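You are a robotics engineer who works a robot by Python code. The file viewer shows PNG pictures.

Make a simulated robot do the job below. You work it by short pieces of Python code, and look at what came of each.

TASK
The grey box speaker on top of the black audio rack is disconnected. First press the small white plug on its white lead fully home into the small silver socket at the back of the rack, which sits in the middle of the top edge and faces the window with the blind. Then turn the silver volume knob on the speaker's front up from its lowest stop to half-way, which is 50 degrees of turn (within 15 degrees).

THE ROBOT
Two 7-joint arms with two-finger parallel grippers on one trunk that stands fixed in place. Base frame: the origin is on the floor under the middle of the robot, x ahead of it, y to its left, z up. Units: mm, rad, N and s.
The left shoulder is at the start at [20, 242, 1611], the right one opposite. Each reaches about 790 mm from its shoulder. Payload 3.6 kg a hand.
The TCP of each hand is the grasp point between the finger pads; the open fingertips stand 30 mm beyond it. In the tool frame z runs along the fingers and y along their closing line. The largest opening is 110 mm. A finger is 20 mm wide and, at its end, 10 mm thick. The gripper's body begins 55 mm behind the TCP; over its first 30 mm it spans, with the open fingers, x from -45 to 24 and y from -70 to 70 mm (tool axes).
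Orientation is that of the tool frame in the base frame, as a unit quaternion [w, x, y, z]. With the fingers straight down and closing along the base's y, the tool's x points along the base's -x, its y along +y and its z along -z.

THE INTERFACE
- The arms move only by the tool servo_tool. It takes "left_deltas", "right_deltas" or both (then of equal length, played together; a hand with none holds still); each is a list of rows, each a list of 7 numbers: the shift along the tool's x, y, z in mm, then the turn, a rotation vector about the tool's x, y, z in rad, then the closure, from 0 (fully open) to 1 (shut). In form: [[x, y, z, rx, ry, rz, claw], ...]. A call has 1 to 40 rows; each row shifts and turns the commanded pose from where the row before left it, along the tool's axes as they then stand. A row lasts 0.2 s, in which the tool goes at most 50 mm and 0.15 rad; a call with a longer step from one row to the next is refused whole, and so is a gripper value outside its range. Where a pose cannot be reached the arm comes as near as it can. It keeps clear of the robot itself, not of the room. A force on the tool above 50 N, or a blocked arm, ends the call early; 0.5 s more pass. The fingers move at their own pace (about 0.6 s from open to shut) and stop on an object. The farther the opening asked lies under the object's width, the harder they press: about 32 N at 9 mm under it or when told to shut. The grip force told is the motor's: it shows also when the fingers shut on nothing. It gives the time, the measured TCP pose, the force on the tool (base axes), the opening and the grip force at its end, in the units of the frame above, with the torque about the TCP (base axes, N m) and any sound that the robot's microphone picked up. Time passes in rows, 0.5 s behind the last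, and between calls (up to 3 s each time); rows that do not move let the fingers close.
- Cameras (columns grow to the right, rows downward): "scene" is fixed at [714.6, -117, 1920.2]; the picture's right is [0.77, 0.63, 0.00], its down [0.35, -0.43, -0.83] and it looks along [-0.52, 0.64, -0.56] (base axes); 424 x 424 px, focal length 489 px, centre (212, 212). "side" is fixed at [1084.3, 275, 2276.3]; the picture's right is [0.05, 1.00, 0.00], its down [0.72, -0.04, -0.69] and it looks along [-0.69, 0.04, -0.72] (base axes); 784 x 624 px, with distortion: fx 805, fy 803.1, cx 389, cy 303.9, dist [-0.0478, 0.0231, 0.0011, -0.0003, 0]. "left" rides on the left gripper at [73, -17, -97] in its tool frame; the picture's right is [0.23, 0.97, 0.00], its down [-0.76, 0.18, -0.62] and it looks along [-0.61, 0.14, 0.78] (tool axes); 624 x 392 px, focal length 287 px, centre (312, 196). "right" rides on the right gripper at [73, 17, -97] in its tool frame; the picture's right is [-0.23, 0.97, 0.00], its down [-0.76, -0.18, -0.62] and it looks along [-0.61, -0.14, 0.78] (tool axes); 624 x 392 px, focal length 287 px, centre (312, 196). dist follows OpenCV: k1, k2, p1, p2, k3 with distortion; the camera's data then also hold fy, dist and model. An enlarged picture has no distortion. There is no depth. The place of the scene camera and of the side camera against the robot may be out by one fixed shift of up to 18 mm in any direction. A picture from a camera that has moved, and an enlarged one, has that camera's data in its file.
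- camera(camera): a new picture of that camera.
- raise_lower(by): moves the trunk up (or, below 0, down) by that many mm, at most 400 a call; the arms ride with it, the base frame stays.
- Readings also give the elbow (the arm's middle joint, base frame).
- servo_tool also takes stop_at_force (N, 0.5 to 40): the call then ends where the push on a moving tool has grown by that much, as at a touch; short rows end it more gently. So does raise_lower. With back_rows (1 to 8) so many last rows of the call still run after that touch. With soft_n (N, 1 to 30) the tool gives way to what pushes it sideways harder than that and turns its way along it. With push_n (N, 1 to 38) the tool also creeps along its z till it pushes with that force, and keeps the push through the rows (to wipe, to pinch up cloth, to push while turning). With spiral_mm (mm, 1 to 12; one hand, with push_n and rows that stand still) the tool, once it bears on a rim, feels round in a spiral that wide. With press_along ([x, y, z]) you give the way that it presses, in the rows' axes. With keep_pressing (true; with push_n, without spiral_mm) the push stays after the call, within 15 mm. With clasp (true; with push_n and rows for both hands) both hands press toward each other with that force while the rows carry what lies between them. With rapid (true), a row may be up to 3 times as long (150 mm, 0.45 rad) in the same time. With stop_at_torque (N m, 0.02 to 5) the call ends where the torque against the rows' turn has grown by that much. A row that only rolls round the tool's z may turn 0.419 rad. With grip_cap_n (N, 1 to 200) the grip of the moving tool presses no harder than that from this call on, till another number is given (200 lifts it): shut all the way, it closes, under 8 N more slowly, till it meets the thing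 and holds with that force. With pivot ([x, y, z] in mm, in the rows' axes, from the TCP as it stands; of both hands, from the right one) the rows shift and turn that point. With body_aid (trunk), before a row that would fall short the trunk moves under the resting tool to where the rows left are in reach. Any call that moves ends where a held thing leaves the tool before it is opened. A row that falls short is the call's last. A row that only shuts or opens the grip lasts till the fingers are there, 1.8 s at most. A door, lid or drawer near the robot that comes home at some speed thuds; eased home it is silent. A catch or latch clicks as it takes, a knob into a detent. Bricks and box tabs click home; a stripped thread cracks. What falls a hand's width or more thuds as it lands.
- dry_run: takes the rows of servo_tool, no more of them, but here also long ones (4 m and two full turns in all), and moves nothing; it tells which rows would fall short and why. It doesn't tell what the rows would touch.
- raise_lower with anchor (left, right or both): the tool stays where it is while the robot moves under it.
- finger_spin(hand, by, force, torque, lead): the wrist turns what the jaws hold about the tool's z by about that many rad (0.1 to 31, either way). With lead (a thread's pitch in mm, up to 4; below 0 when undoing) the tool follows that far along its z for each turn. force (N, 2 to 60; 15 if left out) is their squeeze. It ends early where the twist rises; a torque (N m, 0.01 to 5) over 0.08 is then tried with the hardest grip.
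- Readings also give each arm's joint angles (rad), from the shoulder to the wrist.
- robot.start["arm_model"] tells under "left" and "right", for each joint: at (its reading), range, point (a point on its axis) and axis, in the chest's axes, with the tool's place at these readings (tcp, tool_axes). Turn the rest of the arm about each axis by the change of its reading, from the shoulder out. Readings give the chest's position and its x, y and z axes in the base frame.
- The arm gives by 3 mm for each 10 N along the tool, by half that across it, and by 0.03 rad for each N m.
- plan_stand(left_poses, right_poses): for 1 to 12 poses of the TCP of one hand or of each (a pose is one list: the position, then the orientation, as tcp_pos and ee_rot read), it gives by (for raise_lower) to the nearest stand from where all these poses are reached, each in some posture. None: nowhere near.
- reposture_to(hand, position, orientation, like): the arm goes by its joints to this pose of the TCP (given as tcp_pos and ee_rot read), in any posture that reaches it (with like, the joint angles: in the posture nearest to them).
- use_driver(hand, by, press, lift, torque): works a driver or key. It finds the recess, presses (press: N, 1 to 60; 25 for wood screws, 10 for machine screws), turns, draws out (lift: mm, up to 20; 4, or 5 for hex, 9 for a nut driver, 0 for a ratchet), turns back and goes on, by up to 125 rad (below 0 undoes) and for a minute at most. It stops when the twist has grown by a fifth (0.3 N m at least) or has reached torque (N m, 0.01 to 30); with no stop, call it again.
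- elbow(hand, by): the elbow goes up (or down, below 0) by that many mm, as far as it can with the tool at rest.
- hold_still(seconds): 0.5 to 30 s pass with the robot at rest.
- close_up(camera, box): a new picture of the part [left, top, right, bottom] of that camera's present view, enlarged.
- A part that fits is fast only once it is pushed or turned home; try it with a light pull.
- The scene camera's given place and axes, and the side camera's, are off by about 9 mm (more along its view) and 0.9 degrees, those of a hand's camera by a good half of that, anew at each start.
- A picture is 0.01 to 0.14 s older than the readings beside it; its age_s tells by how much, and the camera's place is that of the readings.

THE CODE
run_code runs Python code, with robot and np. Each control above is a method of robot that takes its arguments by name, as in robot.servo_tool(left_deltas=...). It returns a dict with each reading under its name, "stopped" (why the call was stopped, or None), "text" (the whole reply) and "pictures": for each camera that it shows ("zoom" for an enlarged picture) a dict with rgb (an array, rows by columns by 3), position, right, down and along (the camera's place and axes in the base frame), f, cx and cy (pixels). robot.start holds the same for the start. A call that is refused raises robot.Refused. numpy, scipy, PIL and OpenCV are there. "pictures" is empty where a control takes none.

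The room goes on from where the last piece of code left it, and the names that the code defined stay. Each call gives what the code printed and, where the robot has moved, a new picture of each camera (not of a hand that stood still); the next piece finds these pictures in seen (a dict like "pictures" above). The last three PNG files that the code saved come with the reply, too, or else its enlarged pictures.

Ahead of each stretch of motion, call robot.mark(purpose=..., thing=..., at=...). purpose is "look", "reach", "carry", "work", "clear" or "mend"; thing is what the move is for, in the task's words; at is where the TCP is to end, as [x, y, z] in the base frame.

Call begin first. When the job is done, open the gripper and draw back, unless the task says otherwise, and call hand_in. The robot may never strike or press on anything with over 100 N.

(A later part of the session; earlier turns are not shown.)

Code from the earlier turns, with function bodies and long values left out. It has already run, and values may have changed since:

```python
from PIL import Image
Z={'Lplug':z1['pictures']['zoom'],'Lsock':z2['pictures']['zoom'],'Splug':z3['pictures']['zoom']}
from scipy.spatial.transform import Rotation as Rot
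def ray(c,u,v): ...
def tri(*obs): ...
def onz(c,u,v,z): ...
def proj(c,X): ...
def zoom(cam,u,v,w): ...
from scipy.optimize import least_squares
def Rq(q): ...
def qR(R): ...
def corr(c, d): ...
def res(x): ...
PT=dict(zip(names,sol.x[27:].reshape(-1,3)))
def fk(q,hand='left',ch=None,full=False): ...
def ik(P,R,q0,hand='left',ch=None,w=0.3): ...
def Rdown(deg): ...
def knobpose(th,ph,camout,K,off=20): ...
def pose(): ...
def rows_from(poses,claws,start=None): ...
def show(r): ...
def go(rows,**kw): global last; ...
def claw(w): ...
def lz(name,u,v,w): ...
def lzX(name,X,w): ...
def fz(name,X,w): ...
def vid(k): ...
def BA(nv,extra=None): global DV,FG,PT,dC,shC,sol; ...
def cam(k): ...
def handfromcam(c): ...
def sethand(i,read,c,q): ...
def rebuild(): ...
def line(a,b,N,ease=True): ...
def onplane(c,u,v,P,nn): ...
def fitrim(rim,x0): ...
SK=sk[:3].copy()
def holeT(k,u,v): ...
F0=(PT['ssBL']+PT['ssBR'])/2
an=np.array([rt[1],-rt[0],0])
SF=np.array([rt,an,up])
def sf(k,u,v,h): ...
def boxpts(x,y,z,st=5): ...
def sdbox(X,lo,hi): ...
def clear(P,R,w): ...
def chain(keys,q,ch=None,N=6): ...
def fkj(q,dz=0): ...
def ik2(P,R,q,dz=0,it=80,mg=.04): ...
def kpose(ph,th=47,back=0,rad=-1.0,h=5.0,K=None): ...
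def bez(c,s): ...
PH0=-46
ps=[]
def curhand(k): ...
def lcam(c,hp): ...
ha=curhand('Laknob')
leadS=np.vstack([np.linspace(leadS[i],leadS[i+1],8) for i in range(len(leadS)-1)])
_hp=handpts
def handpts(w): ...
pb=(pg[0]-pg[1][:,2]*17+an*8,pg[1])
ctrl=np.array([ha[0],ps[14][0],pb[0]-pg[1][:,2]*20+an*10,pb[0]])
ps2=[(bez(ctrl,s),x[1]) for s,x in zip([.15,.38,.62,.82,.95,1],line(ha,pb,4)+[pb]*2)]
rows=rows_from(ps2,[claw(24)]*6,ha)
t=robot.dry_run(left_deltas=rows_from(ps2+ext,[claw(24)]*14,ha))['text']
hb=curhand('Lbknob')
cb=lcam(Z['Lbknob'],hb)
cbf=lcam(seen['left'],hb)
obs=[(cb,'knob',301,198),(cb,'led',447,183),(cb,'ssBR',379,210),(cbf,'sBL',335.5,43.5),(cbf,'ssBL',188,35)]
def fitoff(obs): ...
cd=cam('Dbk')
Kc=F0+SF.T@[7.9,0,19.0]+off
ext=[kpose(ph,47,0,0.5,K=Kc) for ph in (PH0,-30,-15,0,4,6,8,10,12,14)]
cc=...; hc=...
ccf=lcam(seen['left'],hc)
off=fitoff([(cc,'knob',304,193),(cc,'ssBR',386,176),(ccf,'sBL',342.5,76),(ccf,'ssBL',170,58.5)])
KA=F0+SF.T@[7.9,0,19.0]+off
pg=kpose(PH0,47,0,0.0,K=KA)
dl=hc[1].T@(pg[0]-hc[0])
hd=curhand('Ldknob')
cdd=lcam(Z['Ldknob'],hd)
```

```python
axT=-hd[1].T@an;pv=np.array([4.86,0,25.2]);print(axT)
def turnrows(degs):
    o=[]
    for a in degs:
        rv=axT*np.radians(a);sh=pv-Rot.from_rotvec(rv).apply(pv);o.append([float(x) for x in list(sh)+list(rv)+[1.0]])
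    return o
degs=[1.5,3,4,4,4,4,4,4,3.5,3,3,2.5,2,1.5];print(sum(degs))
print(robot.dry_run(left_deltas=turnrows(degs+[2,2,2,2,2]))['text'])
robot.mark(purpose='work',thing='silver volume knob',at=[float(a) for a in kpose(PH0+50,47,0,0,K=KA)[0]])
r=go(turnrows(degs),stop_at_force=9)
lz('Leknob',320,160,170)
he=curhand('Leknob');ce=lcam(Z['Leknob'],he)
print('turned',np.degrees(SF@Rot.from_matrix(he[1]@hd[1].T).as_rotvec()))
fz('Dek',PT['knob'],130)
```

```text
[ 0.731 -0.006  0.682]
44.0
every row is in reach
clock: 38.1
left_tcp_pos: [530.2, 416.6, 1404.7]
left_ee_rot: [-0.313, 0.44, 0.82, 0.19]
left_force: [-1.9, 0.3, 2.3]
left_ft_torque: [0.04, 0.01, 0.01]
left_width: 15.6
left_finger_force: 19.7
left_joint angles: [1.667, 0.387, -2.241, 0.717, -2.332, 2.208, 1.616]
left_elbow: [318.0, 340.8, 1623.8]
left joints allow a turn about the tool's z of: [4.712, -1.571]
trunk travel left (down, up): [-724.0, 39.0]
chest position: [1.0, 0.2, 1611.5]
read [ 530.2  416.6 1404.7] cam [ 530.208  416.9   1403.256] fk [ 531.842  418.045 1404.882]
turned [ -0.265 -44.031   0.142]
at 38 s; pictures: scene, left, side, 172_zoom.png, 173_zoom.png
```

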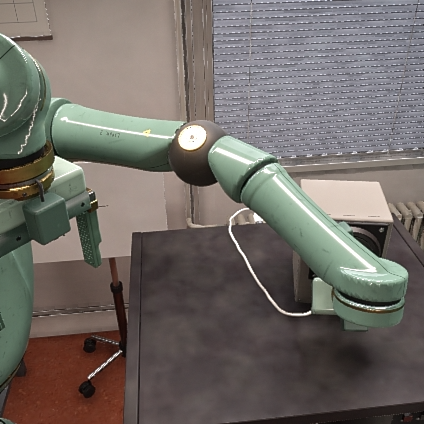

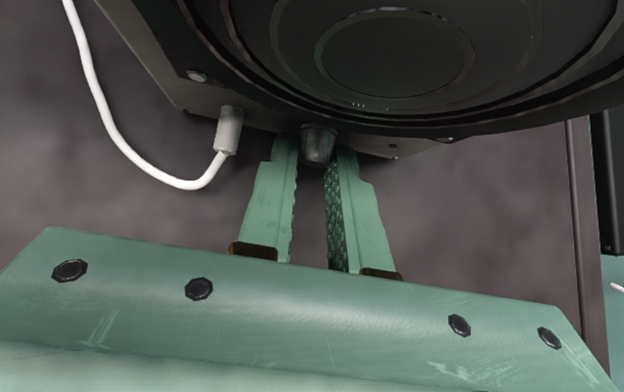

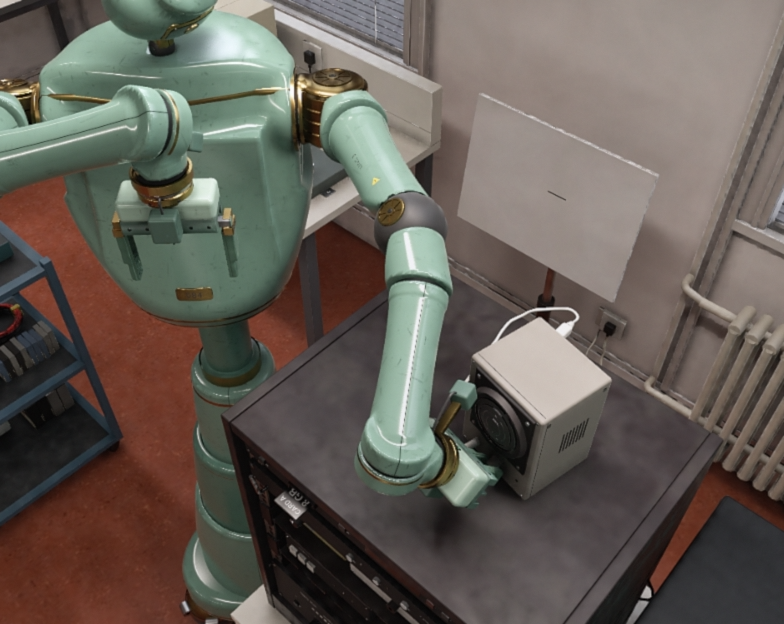

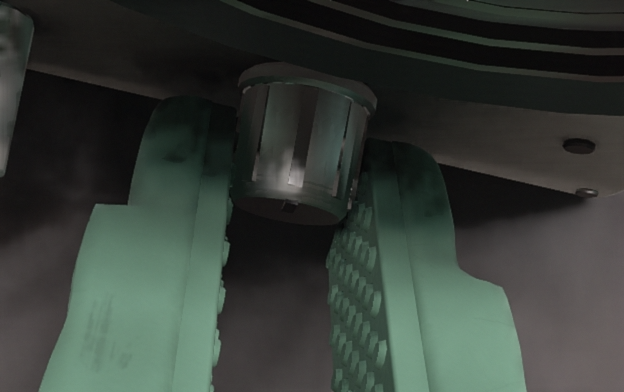

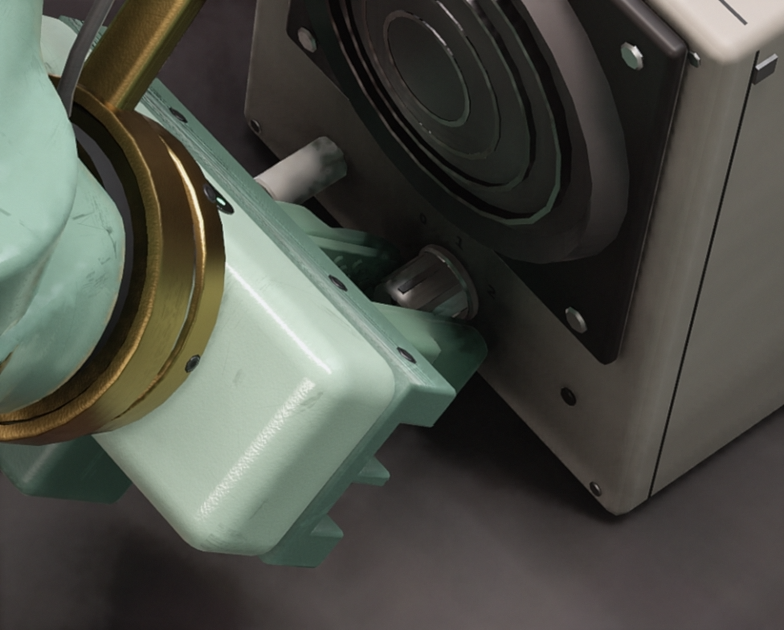

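```python
r=go(turnrows([1.5,1.8,1.5,1.2]),stop_at_force=9)
lz('Lfknob',320,160,170)
hf=curhand('Lfknob')
print('turned',np.degrees(SF@Rot.from_matrix(hf[1]@hd[1].T).as_rotvec()))
# plan the way out
def outpose(s):
    return kpose(4-24*s,47+10*s*s,110*s,0,5+12*s,K=KA)
o0=outpose(0);dP=hf[0]-o0[0];dR=o0[1].T@hf[1]
outs=[(outpose(s)[0]+dP,outpose(s)[1]@dR) for s in (.04,.12,.24,.4,.58,.75,.89,.97,1)]
for x in [hf]+outs: print(x[0],clear(x[0]-off,x[1],32),round(np.linalg.norm(x[0]-190*x[1][:,2]-[20.9,242.3,1611.6])))
rows=[[0,0,0,0,0,0,claw(32)]]+rows_from(outs,[claw(32)]*len(outs),hf)
print(robot.dry_run(left_deltas=rows)['text'])
```

```text
clock: 39.3
left_tcp_pos: [531.0, 417.1, 1404.6]
left_ee_rot: [-0.336, 0.457, 0.81, 0.147]
left_force: [-2.0, -0.3, -1.5]
left_ft_torque: [0.01, 0.02, 0.23]
left_width: 15.6
left_finger_force: 19.6
left_joint angles: [1.611, 0.298, -2.292, 0.485, -2.288, 2.276, 1.377]
left_elbow: [325.7, 315.6, 1603.3]
left joints allow a turn about the tool's z of: [4.363, -1.745]
trunk travel left (down, up): [-724.0, 39.0]
chest position: [1.2, 0.9, 1611.4]
heard: click
read [ 531.   417.1 1404.6] cam [ 530.522  417.455 1404.308] fk [ 533.175  418.592 1405.175]
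turned [ -0.134 -50.042   0.156]
[ 530.761  417.278 1404.454] {'spk': (5.6, 'fing'), 'top': (14.9, 'fing'), 'conn': (7.1, 'fing'), 'lead': (11.2, 'fing')} 596
[ 532.576  414.312 1407.691] {'spk': (9.1, 'fing'), 'top': (18.6, 'fing'), 'conn': (7.3, 'fing'), 'lead': (11.3, 'fing')} 595
[ 535.909  408.246 1414.232] {'spk': (16.0, 'fing'), 'top': (25.9, 'fing'), 'conn': (8.0, 'fing'), 'lead': (13.3, 'fing')} 593
[ 540.105  398.867 1424.24 ] {'spk': (23.3, 'fing'), 'top': (35.5, 'fing'), 'conn': (16.9, 'fing'), 'lead': (22.2, 'fing')} 588
[ 544.004  385.997 1438.032] {'spk': (28.7, 'fing'), 'top': (47.4, 'fing'), 'conn': (33.2, 'fing'), 'lead': (36.4, 'fing')} 581
[ 545.665  371.292 1454.243] {'spk': (41.8, 'fing'), 'top': (61.6, 'fing'), 'conn': (52.2, 'fing'), 'lead': (53.9, 'fing')} 569
[ 544.08   357.488 1470.226] {'spk': (53.2, 'fing'), 'top': (75.8, 'fing'), 'conn': (69.9, 'fing'), 'lead': (70.6, 'fing')} 554
[ 540.083  346.424 1483.785] {'spk': (61.0, 'fing'), 'top': (88.0, 'fing'), 'conn': (83.8, 'fing'), 'lead': (84.6, 'fing')} 539
[ 536.577  340.317 1491.634] {'spk': (64.8, 'fing'), 'top': (95.2, 'fing'), 'conn': (91.7, 'fing'), 'lead': (92.6, 'fing')} 529
[ 535.018  338.079 1494.585] {'spk': (66.0, 'fing'), 'top': (97.9, 'fing'), 'conn': (94.7, 'fing'), 'lead': (95.6, 'fing')} 525
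every row is in reach
at 39 s; pictures: scene, left, side, 176_zoom.png
```

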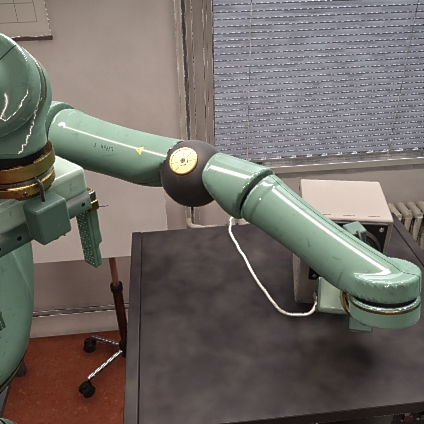

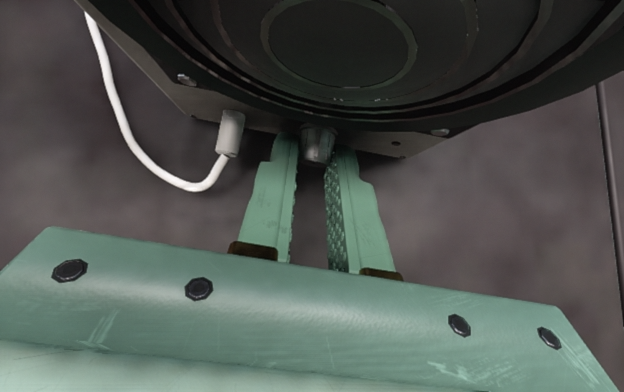

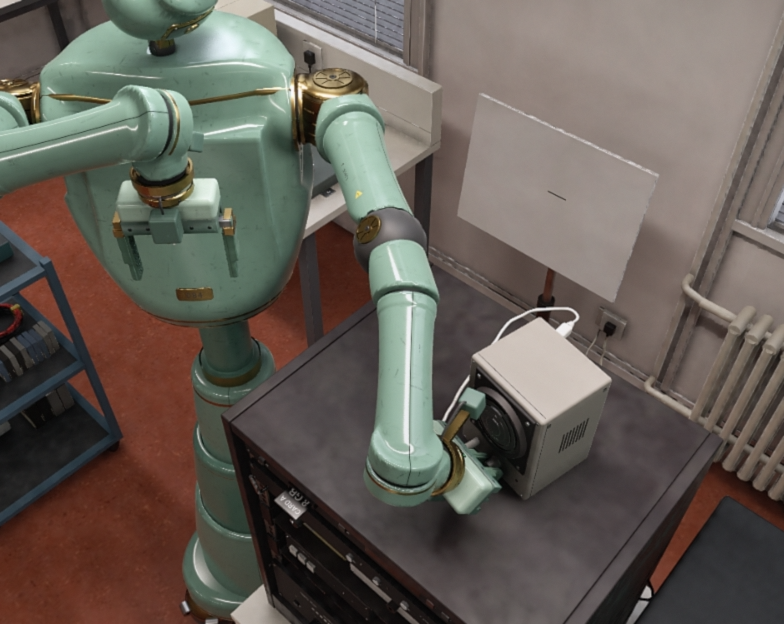

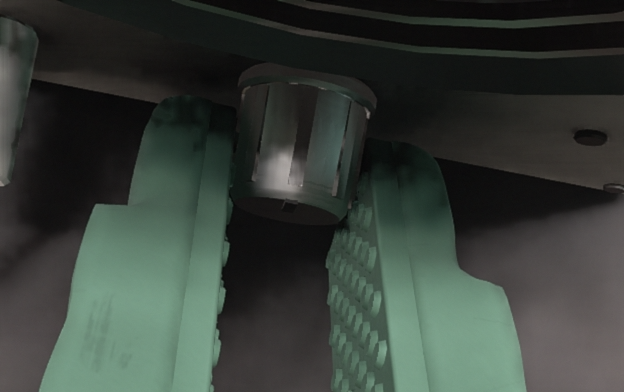

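```python
sv=(.04,.11,.21,.33,.46,.59,.72,.83,.92,.98,1)
outs=[(outpose(s)[0]+dP+np.array([-75,-55,15])*s*s,outpose(s)[1]@dR) for s in sv]
ws=[32,32,32,45,65,85,110,110,110,110,110]
print([min(v[0] for v in clear(x[0]-off,x[1],w).values()) for x,w in zip(outs,ws)])
rows=[[0,0,0,0,0,0,claw(32)]]+rows_from(outs,[claw(w) for w in ws],hf)
t=robot.dry_run(left_deltas=rows)['text'];print(t,outs[-1][0],outs[-1][0]-190*outs[-1][1][:,2])
if 'every row' in t:
    robot.mark(purpose='clear',thing='silver volume knob',at=[float(a) for a in outs[-1][0]])
    r=go(rows)
    fz('Sgk',PT['knob'],36);fz('Dgk',PT['knob'],130);fz('Sgplug',SK+[-10,10,5],50)
```

```text
[7.1, 6.7, 13.1, 24.8, 34.2, 48.8, 59.9, 63.5, 67.5, 73.3, 76.1]
every row is in reach [ 460.018  283.079 1509.585] [ 469.736  166.348 1659.183]
clock: 42.3
left_tcp_pos: [459.1, 284.5, 1511.0]
left_ee_rot: [-0.164, 0.411, 0.851, 0.281]
left_force: [-1.3, -0.1, -0.2]
left_ft_torque: [0.04, 0.02, 0.0]
left_width: 110.0
left_finger_force: 0.0
left_joint angles: [2.032, 0.531, -2.079, 1.621, -2.431, 2.395, 2.264]
left_elbow: [278.6, 379.6, 1723.4]
left joints allow a turn about the tool's z of: [5.411, -1.047]
trunk travel left (down, up): [-724.0, 39.0]
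chest position: [1.4, 0.3, 1611.4]
at 42 s; pictures: scene, left, side, 181_zoom.png, 182_zoom.png, 183_zoom.png
```

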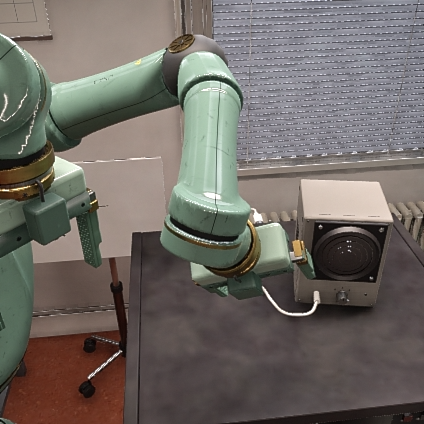

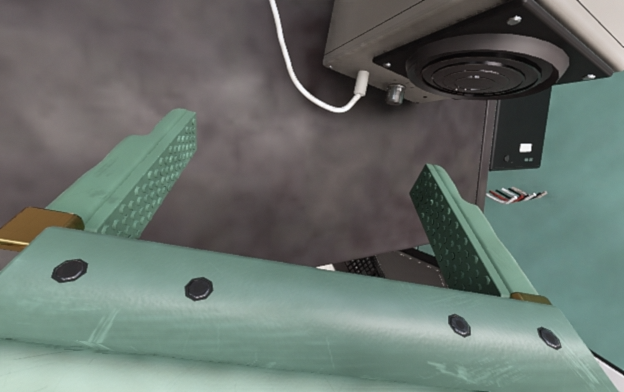

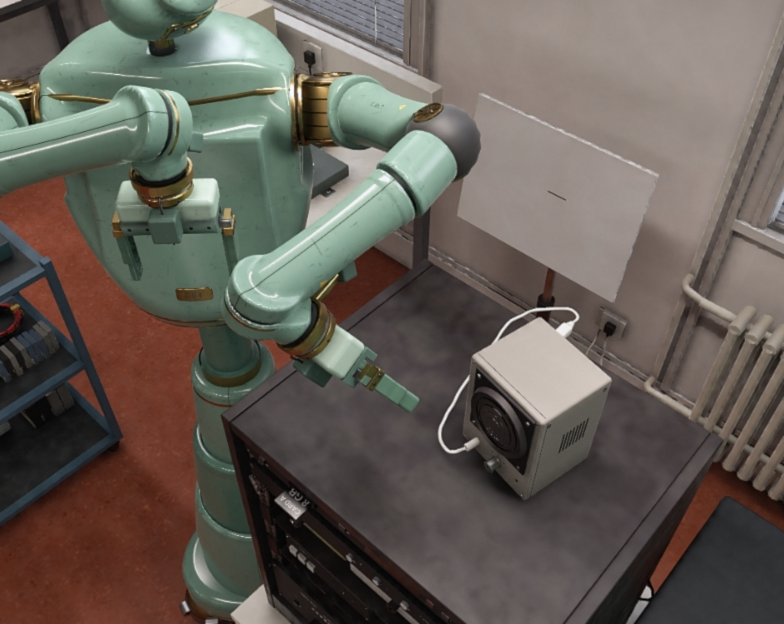

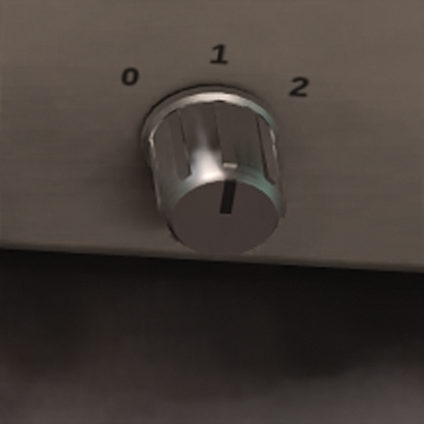

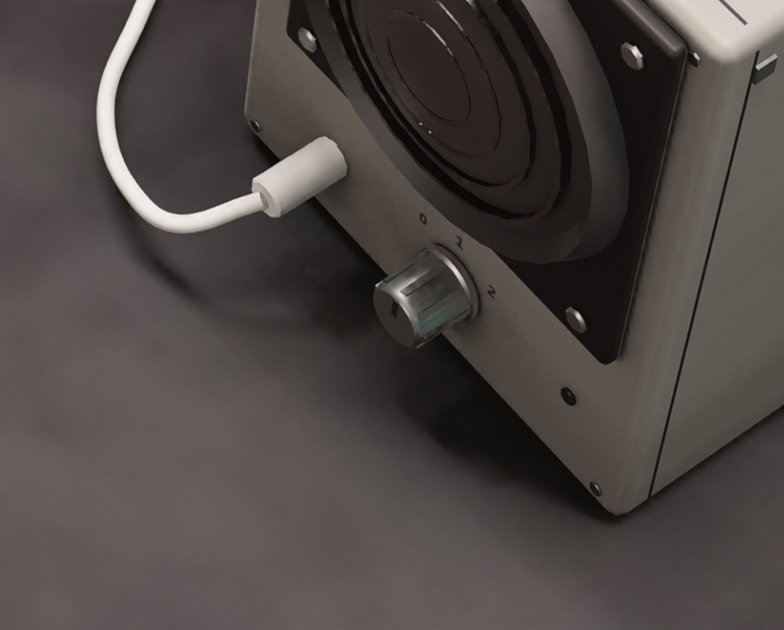

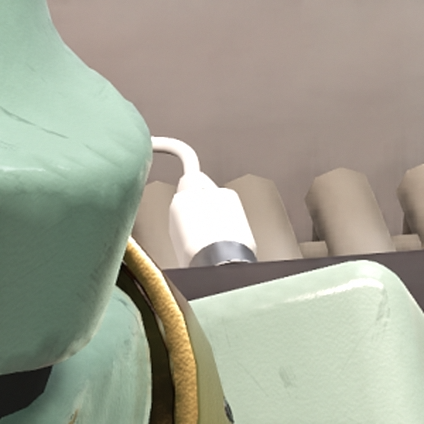

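```python
def angm(k,a,b):
    d=sf(k,*a,16.5)-sf(k,*b,16.5);return np.degrees(np.arctan2(d[0],d[2]))
a0=angm('S9k',(188,193),(217,214));a1=angm('Sgk',(229.5,181),(225.5,213));print(a0,a1,a1-a0)
ims=[Image.fromarray(Z[k]['rgb']).crop((160,160,280,280)).resize((480,480),Image.LANCZOS) for k in ('S8hand','Sxplug','Sgplug')]
Image.fromarray(np.hstack([np.array(i) for i in ims])).save('d.png')
```

```text
-50.7057714862633 -2.1285455192961598 48.57722596696714
at 42 s; pictures: d.png
```

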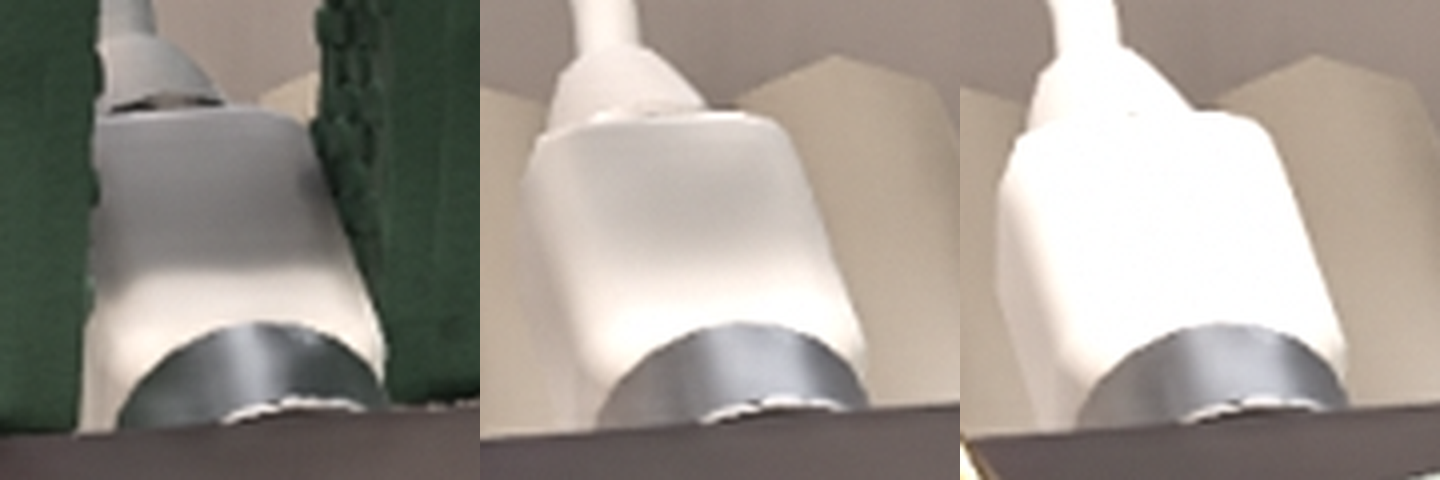

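Request:
hand_in()

```text
Handed in.
```

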